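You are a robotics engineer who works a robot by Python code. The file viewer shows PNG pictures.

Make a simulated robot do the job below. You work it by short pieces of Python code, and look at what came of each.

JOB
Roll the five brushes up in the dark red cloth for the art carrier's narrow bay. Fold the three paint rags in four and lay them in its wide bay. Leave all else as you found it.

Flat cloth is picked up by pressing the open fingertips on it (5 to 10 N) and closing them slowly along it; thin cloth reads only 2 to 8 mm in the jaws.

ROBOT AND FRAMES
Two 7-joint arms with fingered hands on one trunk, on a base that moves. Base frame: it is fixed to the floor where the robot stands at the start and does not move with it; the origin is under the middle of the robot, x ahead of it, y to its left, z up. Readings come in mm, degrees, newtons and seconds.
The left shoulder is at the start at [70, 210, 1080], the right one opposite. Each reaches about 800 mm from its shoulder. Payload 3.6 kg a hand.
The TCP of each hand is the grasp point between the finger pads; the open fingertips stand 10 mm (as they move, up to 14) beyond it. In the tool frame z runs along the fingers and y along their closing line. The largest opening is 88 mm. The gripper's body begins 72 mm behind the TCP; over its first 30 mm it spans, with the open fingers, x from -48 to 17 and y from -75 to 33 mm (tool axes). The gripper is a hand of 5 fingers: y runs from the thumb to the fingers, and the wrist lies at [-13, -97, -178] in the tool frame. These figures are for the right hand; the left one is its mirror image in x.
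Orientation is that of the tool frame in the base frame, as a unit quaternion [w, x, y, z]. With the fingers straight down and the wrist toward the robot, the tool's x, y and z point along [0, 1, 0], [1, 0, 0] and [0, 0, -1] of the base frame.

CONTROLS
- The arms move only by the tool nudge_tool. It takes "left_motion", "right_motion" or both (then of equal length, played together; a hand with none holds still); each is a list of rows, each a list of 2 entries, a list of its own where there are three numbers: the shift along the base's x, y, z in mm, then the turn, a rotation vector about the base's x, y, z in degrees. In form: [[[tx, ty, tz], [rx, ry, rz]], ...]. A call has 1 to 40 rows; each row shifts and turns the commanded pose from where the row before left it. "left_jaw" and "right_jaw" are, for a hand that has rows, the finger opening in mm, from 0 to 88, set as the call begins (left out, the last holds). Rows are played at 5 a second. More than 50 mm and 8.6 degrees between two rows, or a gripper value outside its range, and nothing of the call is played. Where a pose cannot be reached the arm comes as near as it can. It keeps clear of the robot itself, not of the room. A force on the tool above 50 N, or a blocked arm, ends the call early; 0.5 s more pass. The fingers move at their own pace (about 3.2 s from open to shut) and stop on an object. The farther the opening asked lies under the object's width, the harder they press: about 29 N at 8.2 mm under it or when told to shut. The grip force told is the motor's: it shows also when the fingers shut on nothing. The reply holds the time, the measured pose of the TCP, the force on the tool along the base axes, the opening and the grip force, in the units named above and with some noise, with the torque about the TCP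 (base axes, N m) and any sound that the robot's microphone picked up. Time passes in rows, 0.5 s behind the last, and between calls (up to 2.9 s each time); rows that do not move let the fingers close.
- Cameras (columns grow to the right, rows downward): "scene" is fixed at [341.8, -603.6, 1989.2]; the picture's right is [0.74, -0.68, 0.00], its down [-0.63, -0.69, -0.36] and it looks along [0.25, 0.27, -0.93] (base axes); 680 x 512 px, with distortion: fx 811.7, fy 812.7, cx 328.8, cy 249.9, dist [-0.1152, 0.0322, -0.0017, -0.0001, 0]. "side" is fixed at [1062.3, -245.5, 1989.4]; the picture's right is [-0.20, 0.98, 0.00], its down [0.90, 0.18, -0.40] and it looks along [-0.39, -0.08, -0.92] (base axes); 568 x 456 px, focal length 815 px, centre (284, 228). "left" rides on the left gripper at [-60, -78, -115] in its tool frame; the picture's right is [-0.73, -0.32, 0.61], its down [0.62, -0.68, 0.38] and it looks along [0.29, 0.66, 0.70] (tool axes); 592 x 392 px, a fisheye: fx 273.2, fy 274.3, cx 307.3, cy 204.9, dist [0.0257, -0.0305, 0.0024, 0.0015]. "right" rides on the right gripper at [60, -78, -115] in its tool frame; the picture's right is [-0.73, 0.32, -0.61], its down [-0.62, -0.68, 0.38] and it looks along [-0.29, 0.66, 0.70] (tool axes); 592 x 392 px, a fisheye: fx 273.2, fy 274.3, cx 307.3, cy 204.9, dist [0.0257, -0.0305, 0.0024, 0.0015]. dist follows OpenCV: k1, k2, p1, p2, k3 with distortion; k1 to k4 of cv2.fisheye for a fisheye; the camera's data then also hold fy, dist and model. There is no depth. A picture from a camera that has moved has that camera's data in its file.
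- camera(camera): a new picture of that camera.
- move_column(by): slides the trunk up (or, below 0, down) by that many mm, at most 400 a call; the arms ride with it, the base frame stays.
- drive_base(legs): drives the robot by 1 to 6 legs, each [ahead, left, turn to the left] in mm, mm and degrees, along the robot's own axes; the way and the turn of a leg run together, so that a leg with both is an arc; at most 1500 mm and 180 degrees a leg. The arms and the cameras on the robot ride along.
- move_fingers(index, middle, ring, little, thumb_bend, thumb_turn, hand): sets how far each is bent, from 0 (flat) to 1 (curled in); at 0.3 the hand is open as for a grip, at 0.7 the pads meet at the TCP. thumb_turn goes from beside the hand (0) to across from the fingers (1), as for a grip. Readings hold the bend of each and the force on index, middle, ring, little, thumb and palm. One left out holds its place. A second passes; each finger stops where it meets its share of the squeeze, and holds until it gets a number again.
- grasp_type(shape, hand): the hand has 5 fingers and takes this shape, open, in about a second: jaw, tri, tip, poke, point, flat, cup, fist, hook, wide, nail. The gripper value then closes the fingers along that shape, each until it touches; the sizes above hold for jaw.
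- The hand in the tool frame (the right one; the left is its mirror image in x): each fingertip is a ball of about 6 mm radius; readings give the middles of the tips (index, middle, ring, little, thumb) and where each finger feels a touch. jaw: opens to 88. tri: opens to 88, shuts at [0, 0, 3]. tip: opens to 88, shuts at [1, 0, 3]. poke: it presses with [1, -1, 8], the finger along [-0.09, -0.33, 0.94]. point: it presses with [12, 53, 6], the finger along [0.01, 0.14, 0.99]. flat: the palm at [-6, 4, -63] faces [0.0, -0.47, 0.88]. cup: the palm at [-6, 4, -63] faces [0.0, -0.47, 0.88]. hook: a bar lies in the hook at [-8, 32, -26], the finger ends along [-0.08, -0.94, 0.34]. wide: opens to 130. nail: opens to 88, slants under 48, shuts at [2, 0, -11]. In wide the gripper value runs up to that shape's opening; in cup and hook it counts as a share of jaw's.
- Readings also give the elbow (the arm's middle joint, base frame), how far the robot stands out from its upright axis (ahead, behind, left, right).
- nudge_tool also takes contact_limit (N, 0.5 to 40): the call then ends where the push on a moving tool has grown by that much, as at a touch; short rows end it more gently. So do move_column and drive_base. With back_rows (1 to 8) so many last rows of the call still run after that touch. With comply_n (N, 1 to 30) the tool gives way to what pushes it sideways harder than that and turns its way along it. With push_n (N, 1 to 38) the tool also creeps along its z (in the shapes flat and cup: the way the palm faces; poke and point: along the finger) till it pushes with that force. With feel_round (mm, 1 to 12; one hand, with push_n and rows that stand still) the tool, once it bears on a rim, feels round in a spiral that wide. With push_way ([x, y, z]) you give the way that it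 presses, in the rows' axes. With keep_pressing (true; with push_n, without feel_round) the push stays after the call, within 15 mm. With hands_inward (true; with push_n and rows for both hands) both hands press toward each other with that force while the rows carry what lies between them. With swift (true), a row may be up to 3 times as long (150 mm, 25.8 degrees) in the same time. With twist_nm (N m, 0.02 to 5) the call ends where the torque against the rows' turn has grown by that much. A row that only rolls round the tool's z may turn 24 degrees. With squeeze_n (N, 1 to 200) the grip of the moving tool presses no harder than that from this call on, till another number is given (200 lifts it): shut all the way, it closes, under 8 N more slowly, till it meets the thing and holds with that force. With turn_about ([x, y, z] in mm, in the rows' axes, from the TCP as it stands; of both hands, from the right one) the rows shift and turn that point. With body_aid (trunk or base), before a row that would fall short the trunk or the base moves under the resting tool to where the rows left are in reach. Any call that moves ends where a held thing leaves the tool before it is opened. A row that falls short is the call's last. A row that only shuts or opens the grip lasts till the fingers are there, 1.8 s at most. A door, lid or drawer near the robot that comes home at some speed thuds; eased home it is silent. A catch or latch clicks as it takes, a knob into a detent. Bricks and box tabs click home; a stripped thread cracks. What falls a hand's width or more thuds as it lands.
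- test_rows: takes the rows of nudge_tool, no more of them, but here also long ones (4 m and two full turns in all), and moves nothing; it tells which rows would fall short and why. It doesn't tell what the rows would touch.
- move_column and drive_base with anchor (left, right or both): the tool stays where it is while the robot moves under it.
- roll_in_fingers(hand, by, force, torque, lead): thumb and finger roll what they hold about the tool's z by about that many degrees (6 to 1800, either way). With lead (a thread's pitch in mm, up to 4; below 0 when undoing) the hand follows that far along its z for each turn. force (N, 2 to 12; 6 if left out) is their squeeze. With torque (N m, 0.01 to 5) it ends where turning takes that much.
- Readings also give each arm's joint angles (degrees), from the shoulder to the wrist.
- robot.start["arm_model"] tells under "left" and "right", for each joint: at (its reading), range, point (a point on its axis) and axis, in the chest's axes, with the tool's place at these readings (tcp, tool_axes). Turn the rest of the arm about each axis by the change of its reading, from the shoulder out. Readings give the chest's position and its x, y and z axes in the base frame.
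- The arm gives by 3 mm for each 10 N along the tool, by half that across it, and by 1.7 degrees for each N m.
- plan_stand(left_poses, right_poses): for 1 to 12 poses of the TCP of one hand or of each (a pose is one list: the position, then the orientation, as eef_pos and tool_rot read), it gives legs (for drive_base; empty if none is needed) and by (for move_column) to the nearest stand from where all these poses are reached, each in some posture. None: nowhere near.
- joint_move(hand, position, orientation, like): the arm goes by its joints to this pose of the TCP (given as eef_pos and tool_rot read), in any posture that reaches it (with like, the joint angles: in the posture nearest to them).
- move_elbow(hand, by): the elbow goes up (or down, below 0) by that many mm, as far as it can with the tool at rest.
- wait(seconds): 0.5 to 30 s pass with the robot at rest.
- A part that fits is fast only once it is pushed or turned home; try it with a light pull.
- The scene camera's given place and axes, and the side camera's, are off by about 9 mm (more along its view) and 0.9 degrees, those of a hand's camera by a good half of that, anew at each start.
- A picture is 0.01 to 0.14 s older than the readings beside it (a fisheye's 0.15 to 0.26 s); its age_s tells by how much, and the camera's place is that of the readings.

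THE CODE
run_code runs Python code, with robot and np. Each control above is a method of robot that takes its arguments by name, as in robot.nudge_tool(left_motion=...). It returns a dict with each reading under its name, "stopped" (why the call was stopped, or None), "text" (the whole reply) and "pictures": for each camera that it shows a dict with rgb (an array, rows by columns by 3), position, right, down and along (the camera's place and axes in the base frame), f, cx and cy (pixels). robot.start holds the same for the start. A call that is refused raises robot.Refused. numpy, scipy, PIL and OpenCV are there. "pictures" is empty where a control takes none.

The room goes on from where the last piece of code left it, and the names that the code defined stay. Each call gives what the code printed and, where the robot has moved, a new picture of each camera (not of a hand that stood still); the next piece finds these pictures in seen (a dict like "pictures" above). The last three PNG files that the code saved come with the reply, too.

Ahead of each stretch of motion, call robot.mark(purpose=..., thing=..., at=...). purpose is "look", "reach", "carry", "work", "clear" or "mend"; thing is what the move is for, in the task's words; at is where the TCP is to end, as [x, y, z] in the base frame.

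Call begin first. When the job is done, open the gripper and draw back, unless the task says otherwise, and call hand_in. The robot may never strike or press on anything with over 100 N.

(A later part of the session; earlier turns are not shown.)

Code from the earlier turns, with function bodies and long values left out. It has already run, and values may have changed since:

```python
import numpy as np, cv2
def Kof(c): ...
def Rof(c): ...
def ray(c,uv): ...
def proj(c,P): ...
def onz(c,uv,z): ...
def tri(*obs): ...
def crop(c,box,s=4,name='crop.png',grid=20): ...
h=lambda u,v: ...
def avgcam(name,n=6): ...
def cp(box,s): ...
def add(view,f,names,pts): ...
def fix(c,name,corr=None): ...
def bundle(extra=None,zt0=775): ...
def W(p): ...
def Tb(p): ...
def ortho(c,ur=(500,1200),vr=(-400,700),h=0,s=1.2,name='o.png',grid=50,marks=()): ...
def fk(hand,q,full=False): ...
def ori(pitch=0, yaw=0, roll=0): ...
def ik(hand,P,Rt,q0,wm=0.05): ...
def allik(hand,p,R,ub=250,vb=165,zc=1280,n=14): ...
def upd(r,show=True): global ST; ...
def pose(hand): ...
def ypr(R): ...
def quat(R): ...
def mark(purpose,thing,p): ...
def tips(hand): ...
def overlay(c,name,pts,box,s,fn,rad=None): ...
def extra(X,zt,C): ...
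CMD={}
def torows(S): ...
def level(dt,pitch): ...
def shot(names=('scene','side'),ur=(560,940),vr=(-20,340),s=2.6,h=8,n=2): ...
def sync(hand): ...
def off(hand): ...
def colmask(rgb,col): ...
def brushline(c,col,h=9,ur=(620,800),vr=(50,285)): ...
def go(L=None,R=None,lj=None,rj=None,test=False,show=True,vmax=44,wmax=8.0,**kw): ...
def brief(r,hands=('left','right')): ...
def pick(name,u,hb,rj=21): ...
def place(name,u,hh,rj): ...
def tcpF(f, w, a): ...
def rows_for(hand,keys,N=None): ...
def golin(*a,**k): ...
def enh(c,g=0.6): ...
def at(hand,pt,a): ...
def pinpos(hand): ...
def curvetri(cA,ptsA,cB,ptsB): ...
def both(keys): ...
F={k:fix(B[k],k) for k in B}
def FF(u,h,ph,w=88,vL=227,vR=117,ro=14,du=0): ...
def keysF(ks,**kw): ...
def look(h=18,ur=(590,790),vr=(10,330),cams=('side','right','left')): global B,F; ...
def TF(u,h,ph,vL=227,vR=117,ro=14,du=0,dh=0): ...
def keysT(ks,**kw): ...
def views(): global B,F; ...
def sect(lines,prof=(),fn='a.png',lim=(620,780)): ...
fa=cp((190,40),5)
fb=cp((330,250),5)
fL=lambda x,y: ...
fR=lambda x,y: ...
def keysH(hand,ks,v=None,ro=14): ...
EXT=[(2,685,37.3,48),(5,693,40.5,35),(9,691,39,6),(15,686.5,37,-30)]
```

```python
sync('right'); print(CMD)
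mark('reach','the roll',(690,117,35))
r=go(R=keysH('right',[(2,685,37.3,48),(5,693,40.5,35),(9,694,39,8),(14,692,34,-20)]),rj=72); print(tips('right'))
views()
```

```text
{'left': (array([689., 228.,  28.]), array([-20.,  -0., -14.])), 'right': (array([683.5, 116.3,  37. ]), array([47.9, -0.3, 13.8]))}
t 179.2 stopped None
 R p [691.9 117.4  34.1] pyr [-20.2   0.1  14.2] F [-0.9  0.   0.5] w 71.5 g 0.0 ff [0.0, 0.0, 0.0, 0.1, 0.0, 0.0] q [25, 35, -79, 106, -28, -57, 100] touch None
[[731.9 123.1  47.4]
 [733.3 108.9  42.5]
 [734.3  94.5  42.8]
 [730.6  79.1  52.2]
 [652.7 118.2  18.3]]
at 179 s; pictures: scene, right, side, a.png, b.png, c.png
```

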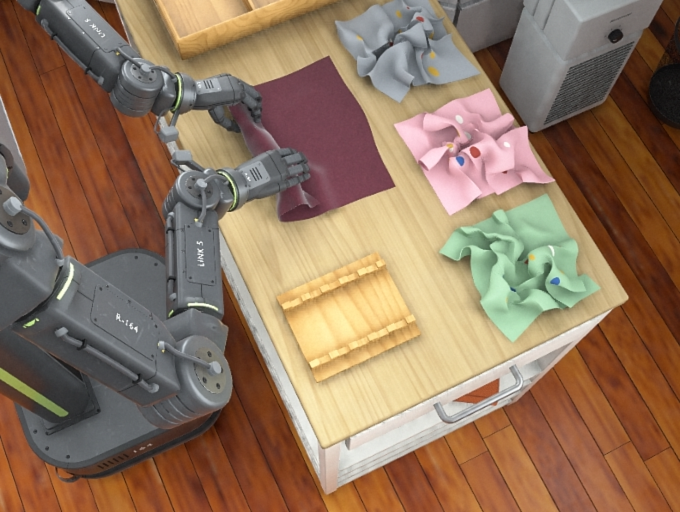

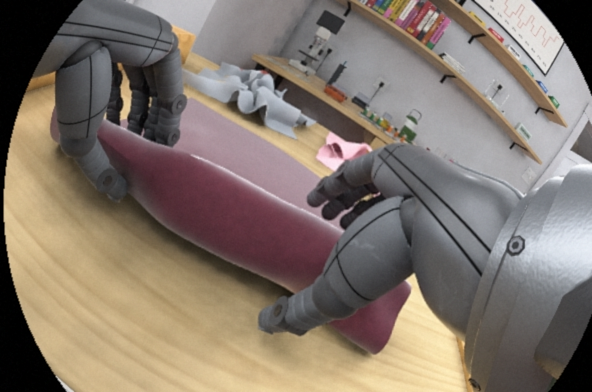

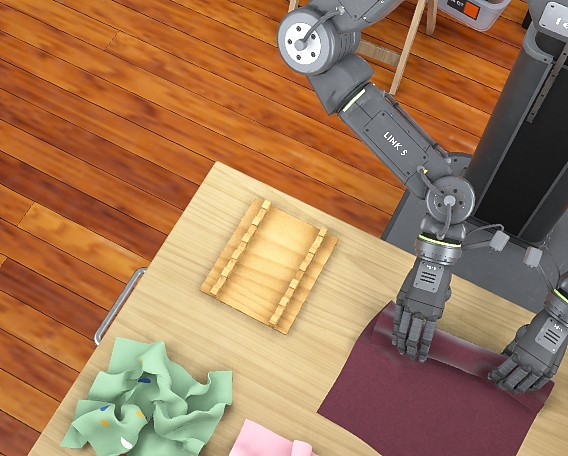

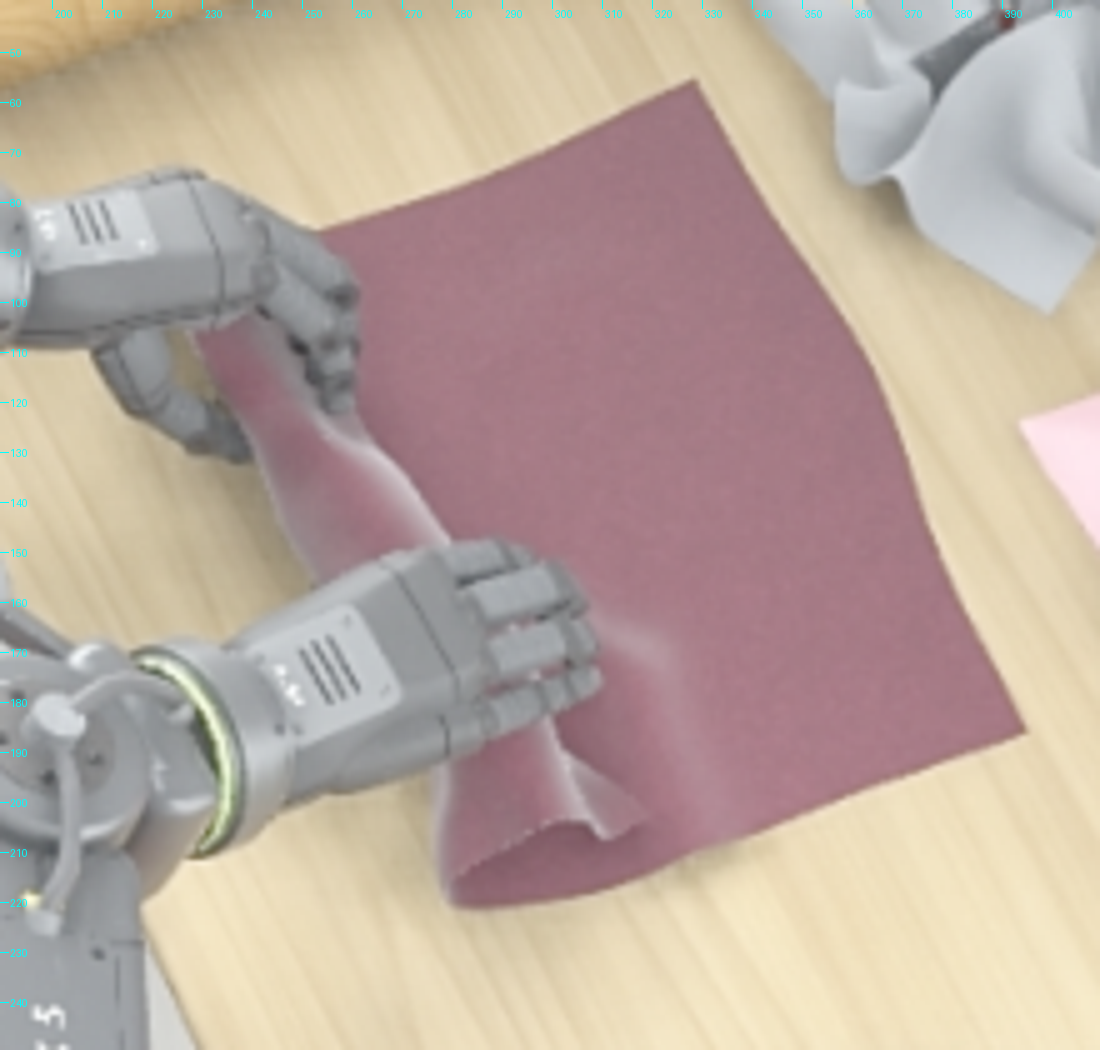

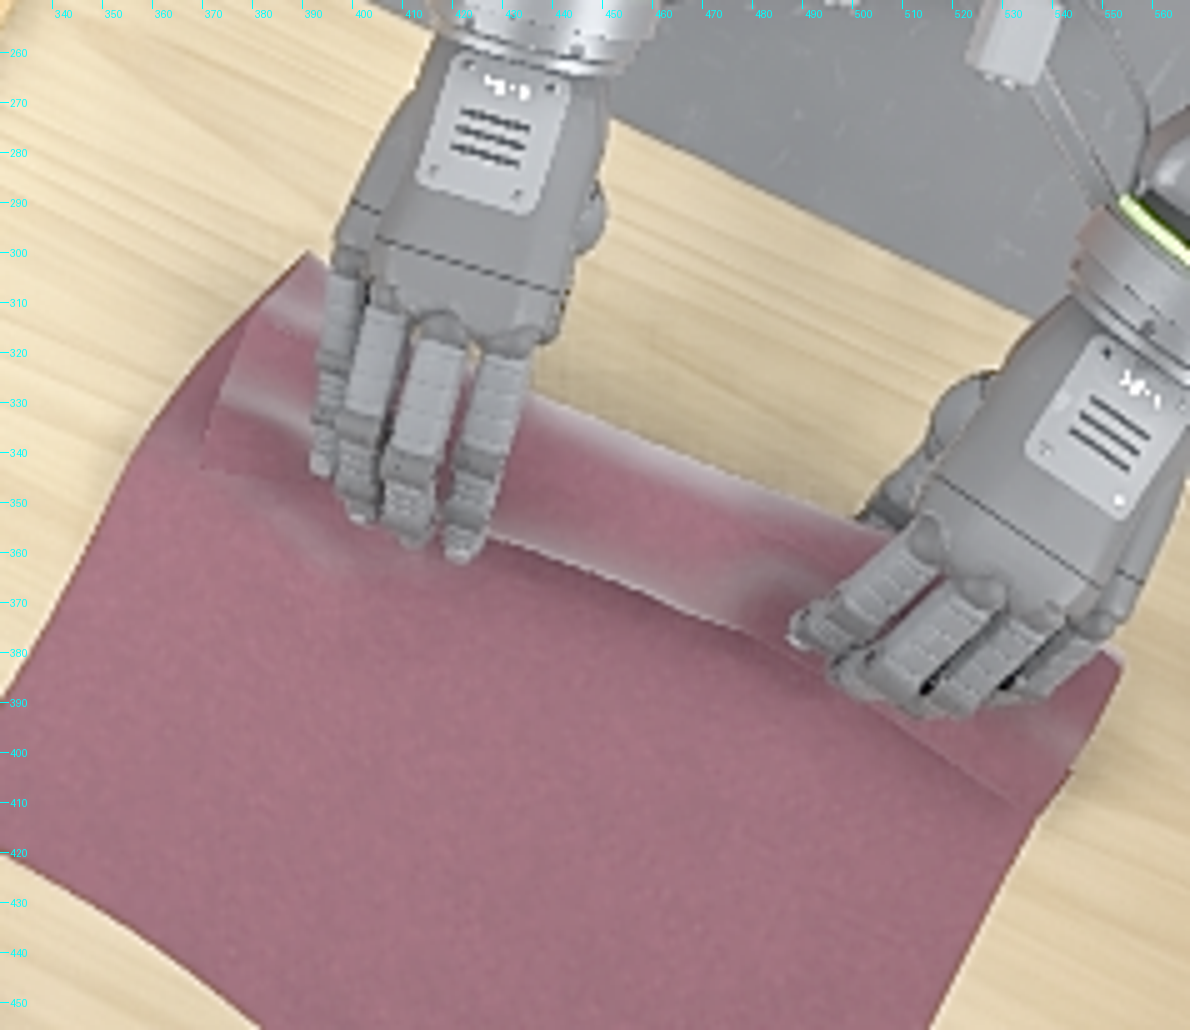

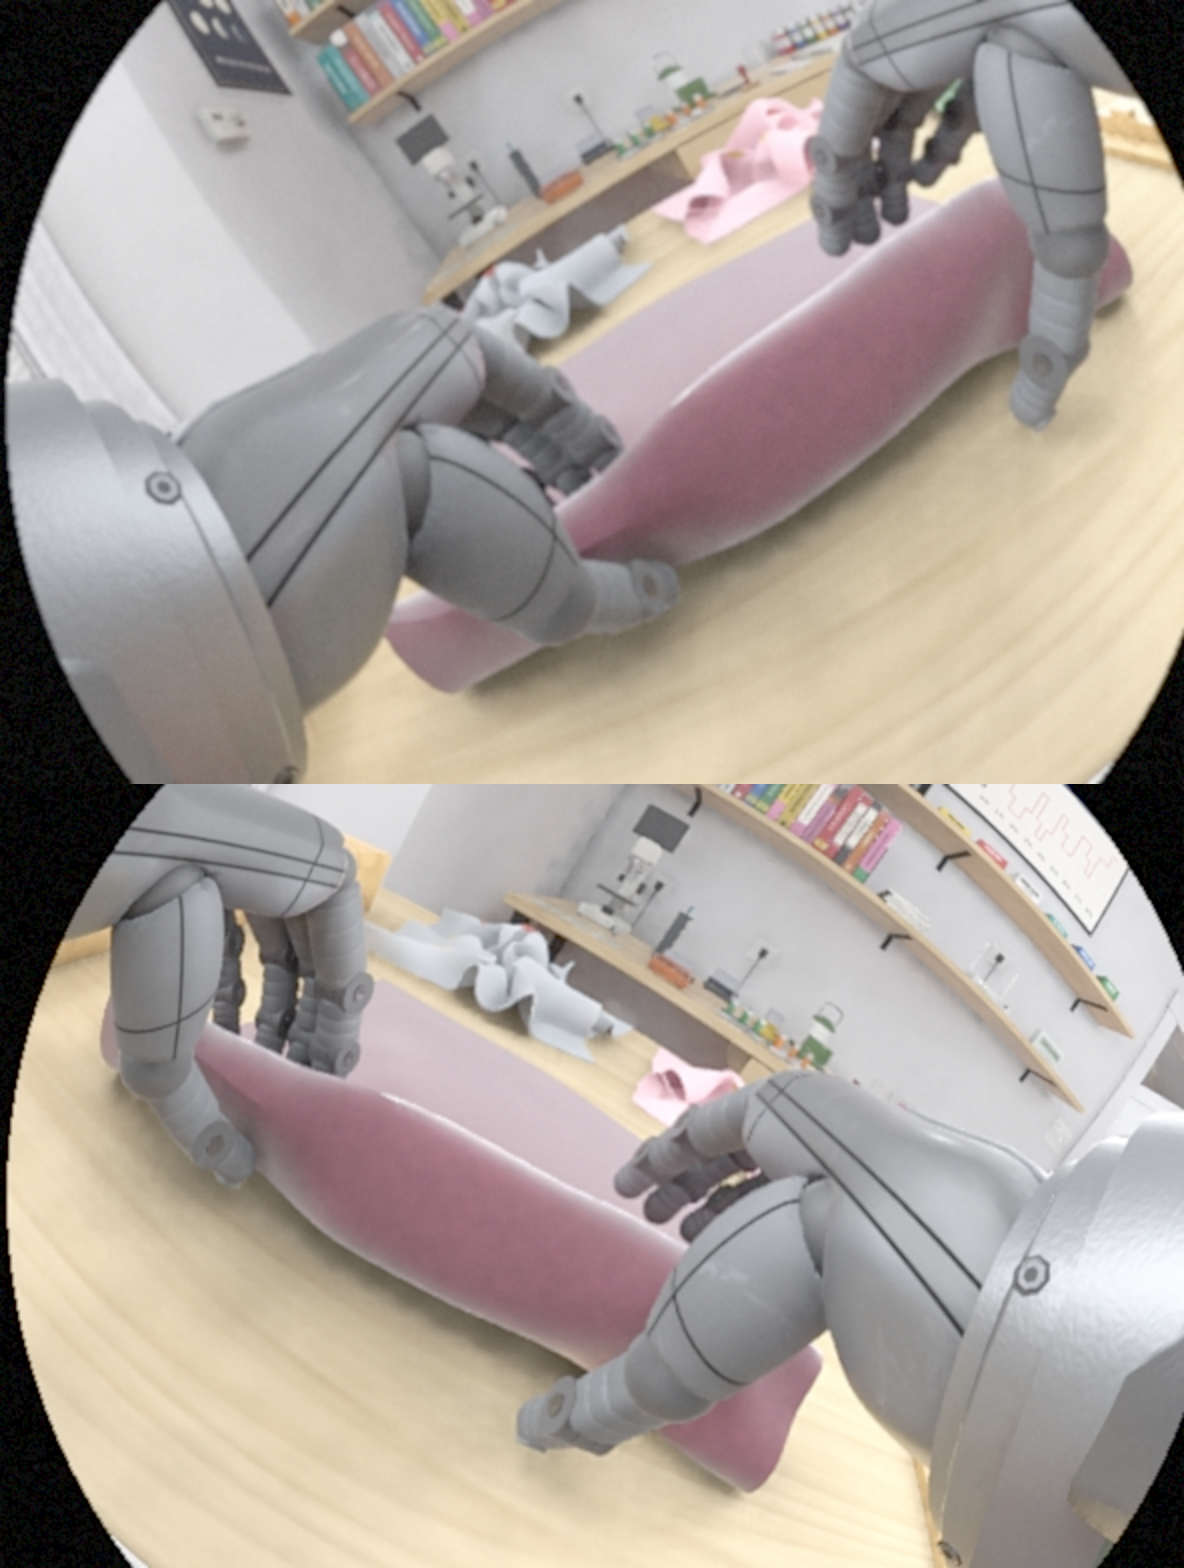

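```python
def stretch(c,lo=25,hi=130):
    c=dict(c); c['rgb']=(np.clip((c['rgb'].astype(float)-lo)/(hi-lo),0,1)*255).astype(np.uint8); return c
F['side']=fix(avgcam('side',10),'side');F['scene']=fix(avgcam('scene',6),'scene')
ortho(stretch(F['side']),(640,780),(10,320),6,4.4,'a.png',0);ortho(stretch(F['scene'],40,170),(640,900),(0,330),4,4,'b.png',25)
ortho(stretch(F['side']),(640,780),(10,320),6,4.4,'c.png',10)
```

```text
at 179 s; pictures: a.png, b.png, c.png
```

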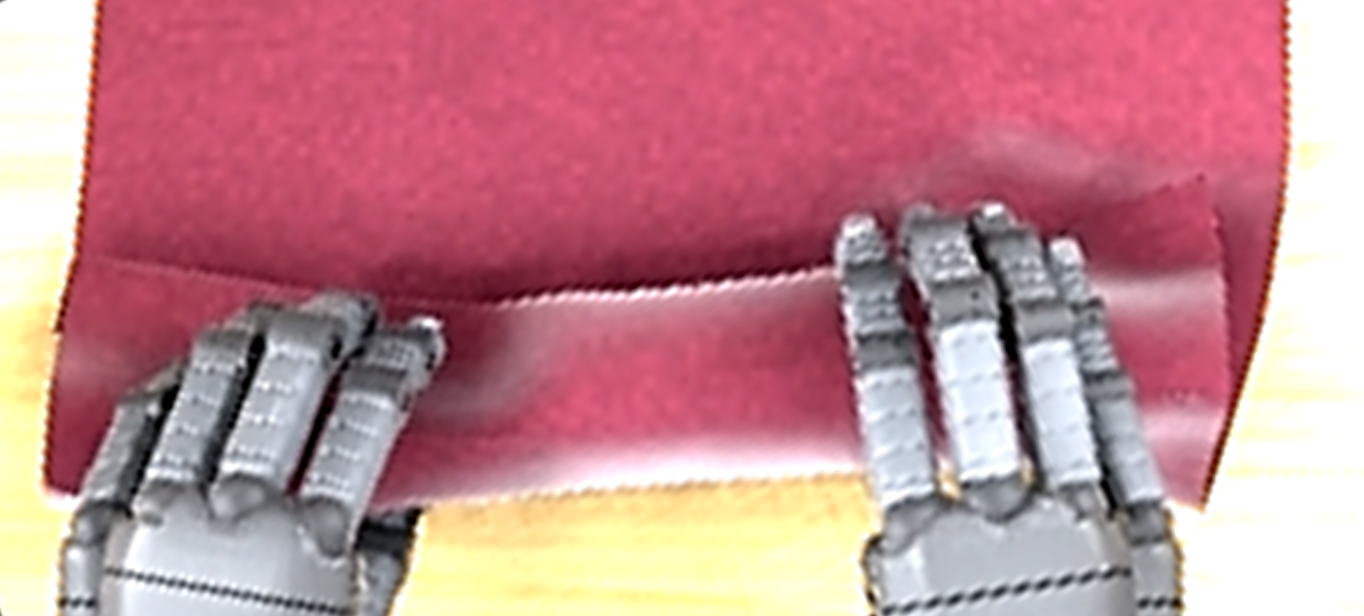

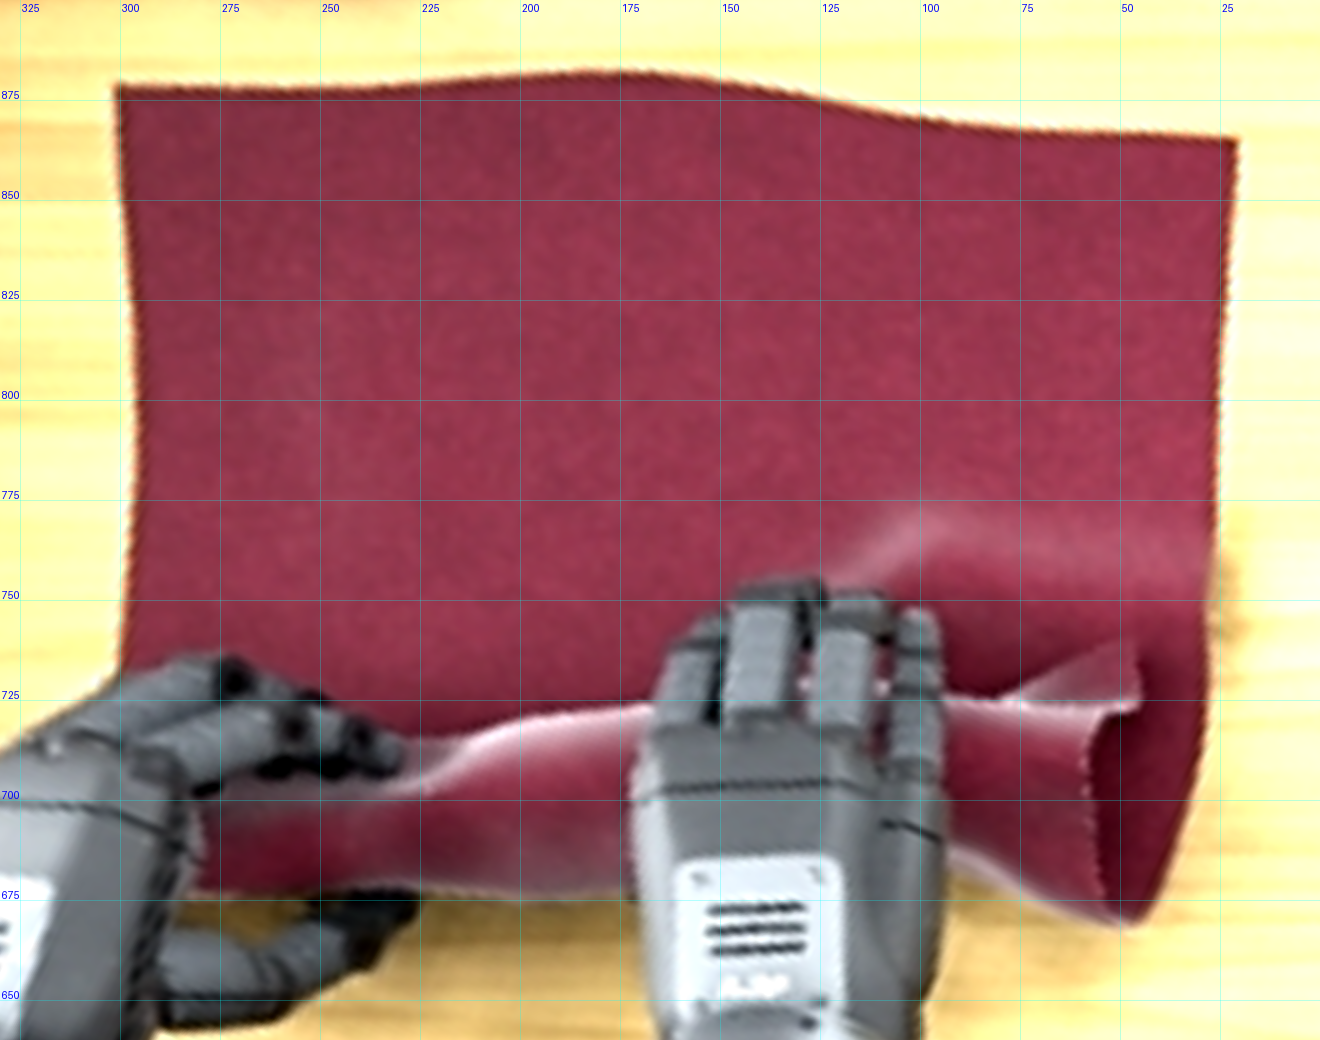

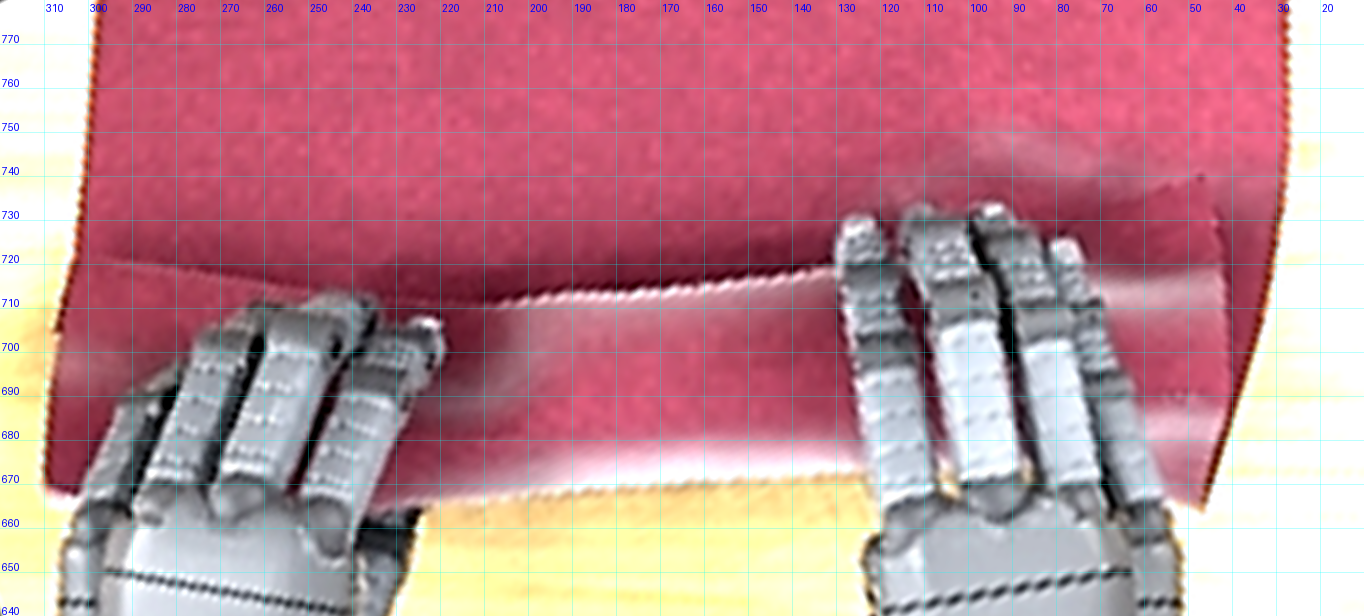

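```python
mark('clear','the roll',(660,110,85))
r=go([(4,(690,228,32),(-16,0,-14)),(8,(686,230,62),(-17,-4,-9)),(13,(645,238,88),(-24,-15,0))],[(4,(690,117,42),(-19,0,13)),(8,(680,114,68),(-20,5,8)),(13,(645,106,88),(-24,15,0))],lj=60)
mark('reach','the roll',(645,106,60))
for hd in ('left','right'):
    r=upd(robot.grasp_type(shape='flat',hand=hd),False); print(r[hd+'_fingertips'],tips(hd))
views()
```

```text
t 182.3 stopped None
 L p [645.1 237.1  87.3] pyr [-23.9 -15.    0. ] F [0.1 0.  0. ] w 59.8 g 0.2 ff [0.0, 0.1, 0.1, 0.1, 0.1, 0.0] q [24, 45, -81, 124, -30, -64, 83] touch None
 R p [645.6 106.3  88.3] pyr [-23.9  15.    0.1] F [-0.8  0.3 -0.4] w 71.5 g 0.2 ff [0.0, 0.0, 0.1, 0.0, 0.0, 0.0] q [27, 42, -84, 123, -30, -67, 84] touch None
[[-8.2, 76.8, -16.3], [9.4, 86.3, -14.1], [27.5, 79.7, -17.2], [44.8, 60.5, -27.7], [-40.6, 42.7, -37.9]] [[704.5 213.2 133.7]
 [718.3 227.8 135.5]
 [715.9 247.1 135.7]
 [699.3 269.4 137.6]
 [657.6 192.2 139.6]]
[[9.9, 77.7, -18.5], [-9.3, 83.9, -9.8], [-27.2, 79.1, -16.1], [-45.3, 61.1, -27.3], [40.1, 45.3, -39.2]] [[703.9 132.  136.9]
 [717.7 115.8 131.5]
 [715.7  96.7 135.3]
 [700.1  73.8 138.2]
 [659.3 151.2 142.7]]
at 184 s; pictures: scene, right, left, side, a.png, b.png, c.png
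```

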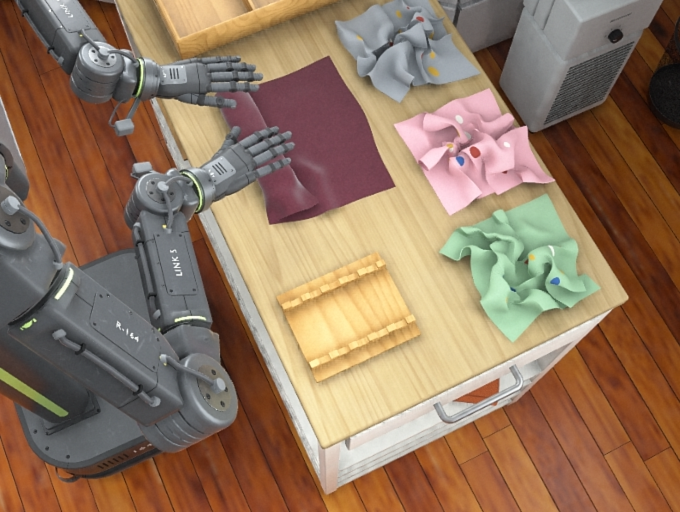

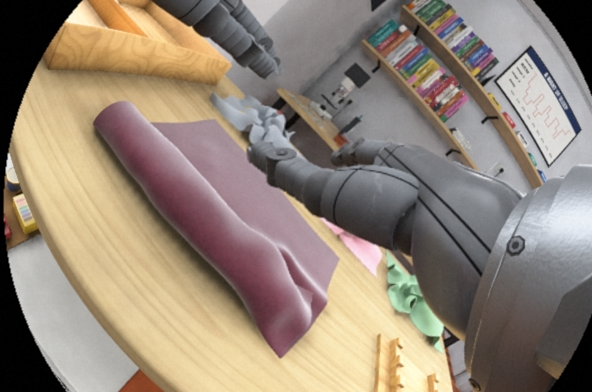

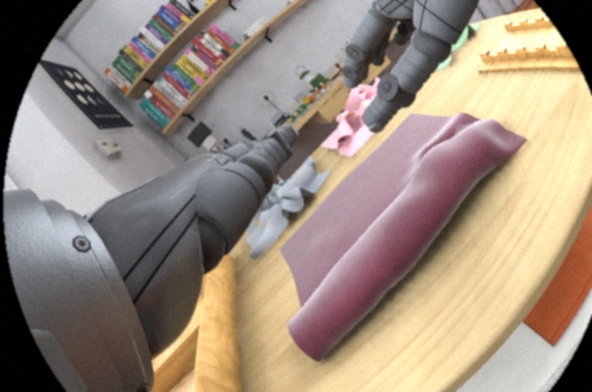

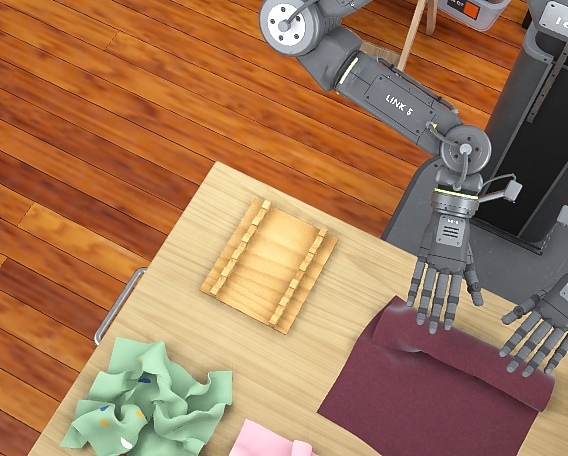

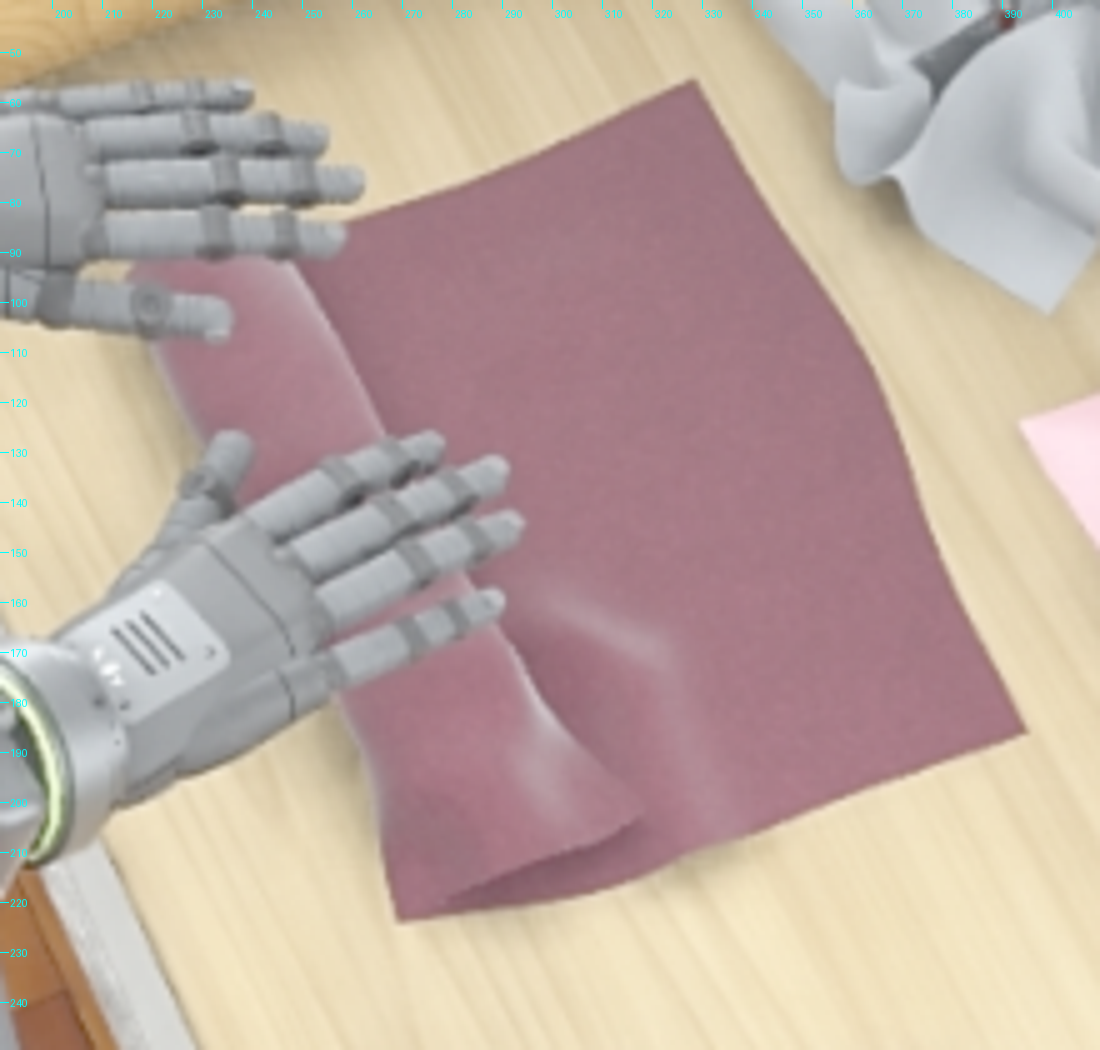

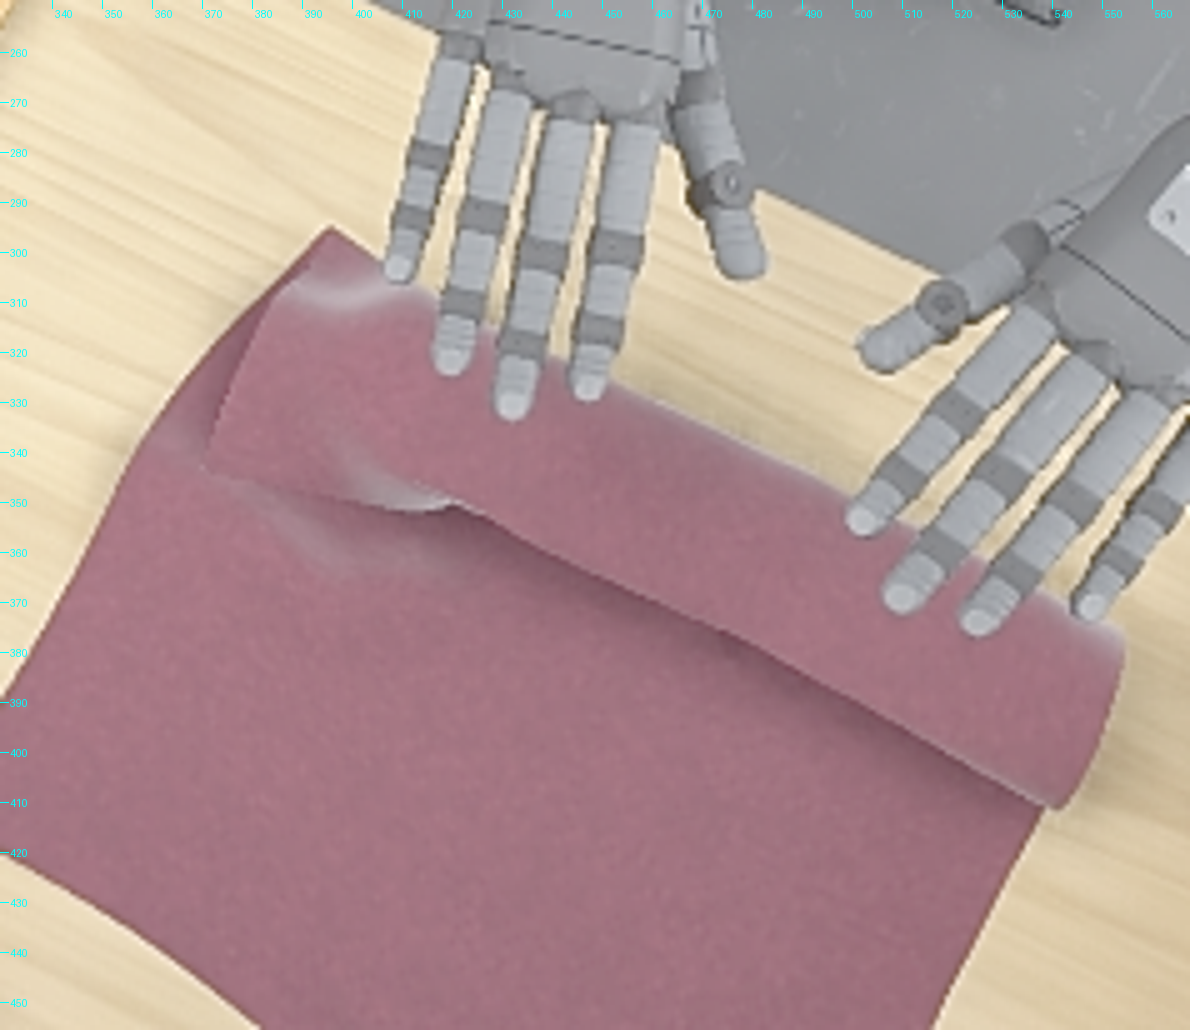

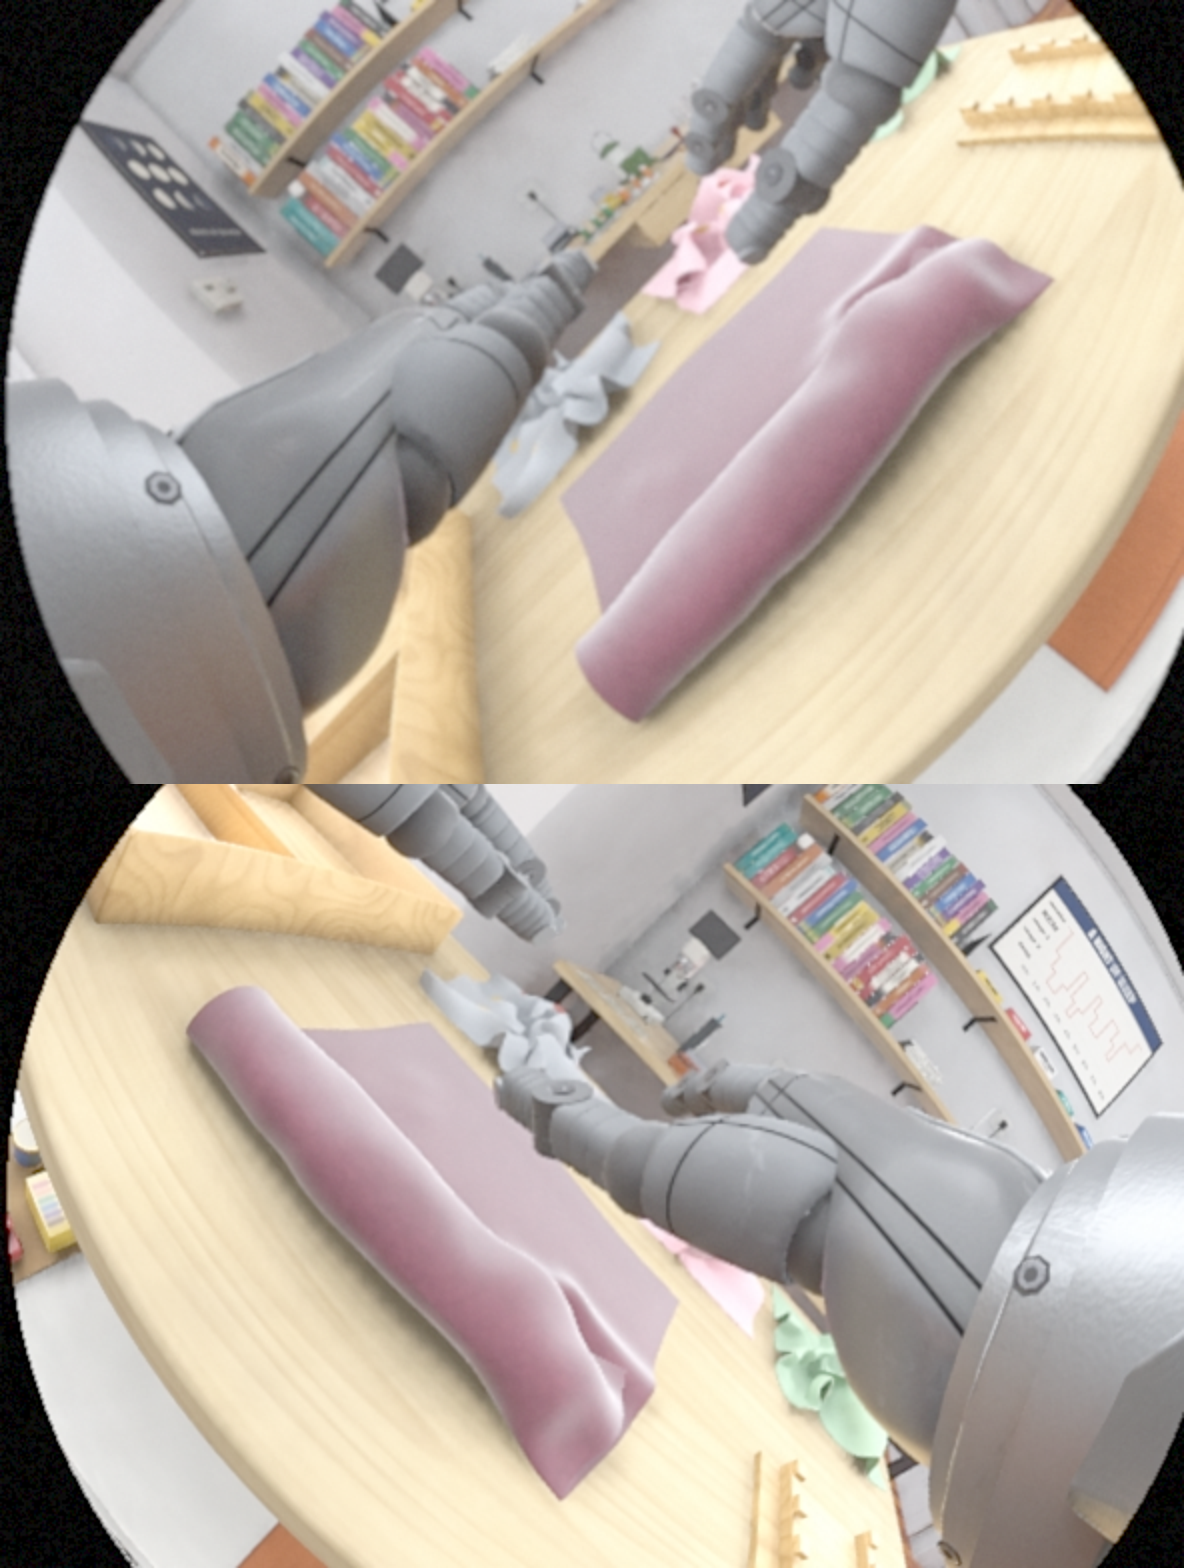

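```python
MID={'left':np.array([9.4,86.3,-14.1]),'right':np.array([-9.3,86.3,-14.1])}
def flatkeys(ks,vL=228,vR=118,ph=-31,yw=15):
    L=[];R=[]
    for k,u,h,*o in ks:
        du=o[0] if o else 0
        aL=(ph,-yw,0);aR=(ph,yw,0)
        L.append((k,np.array([u+du,vL,h])-ori(*aL)@MID['left'],aL));R.append((k,np.array([u,vR,h])-ori(*aR)@MID['right'],aR))
    return L,R
L,R=flatkeys([(8,708,50),(12,708,30),(30,868,30)]); go(L,R,test=True)
mark('reach','the roll',R[1][1])
r=go(L[:1],R[:1]); print(tips('left'),tips('right'))
L,R=flatkeys([(5,708,30)]); r=go(L,R,contact_limit=3); print(tips('left'),tips('right'))
views()
```

```text
30 every row is in reach
left fingertips at the last pose, as now bent (base frame): [[879.0, -53.0, 829.0], [897.0, -42.0, 829.0], [900.0, -23.0, 828.0], [893.0, 4.0, 828.0], [834.0, -53.0, 827.0]]
right fingertips at the last pose, as now bent (base frame): [[856.0, -127.0, 825.0], [864.0, -146.0, 822.0], [856.0, -163.0, 825.0], [834.0, -180.0, 824.0], [818.0, -95.0, 826.0]]
t 186.4 stopped None
 L p [640.6 235.2  -7.3] pyr [-31.  -14.8  -0. ] F [0.2 0.2 0.3] w 80.6 g 0.1 ff [0.0, 0.0, 0.0, 0.0, 0.1, 0.1] q [16, 37, -83, 101, -56, -56, 104] touch None
 R p [641.1 109.9  -6.3] pyr [-31.   15.2  -0.3] F [-1.  -0.3  0.2] w 0.0 g 0.0 ff [0.0, 0.1, 0.0, 0.0, 0.0, 0.1] q [19, 35, -87, 100, -55, -58, 103] touch None
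[[695.3 210.9  52.5]
 [709.7 226.6  52.1]
 [705.5 246.4  51.5]
 [691.1 269.8  53.6]
 [651.  197.1  50. ]] [[695.8 135.3  53.3]
 [708.6 120.2  48.5]
 [705.9  99.   54. ]
 [690.2  75.9  52.4]
 [652.1 148.   51.1]]
t 188.2 stopped stopped in row 5 (right hand): the force on the tool changed by as much as was asked; the commanded pose now lies on the row's line, as far along as the tool got
 L p [641.3 235.2 -25.2] pyr [-31.2 -14.8   0. ] F [-0.2  0.6  1.3] w 80.6 g 0.0 ff [0.0, 0.1, 0.0, 0.0, 0.1, 0.0] q [17, 36, -85, 96, -59, -55, 108] touch None
 R p [641.2 109.9 -24.1] pyr [-31.   15.2  -0.3] F [-0.8  0.1  0.5] w 0.0 g 0.0 ff [0.1, 0.0, 0.0, 0.0, 0.1, 0.0] q [18, 33, -87, 96, -57, -57, 106] touch None
[[695.7 210.9  34.7]
 [710.1 226.6  34.4]
 [706.  246.4  33.8]
 [691.6 269.8  35.8]
 [651.5 197.1  32.1]] [[696.  135.3  35.5]
 [709.1 119.5  35.4]
 [706.   98.9  36.2]
 [690.3  75.9  34.6]
 [652.2 147.9  33.3]]
at 188 s; pictures: scene, right, left, side, a.png, b.png, c.png
```

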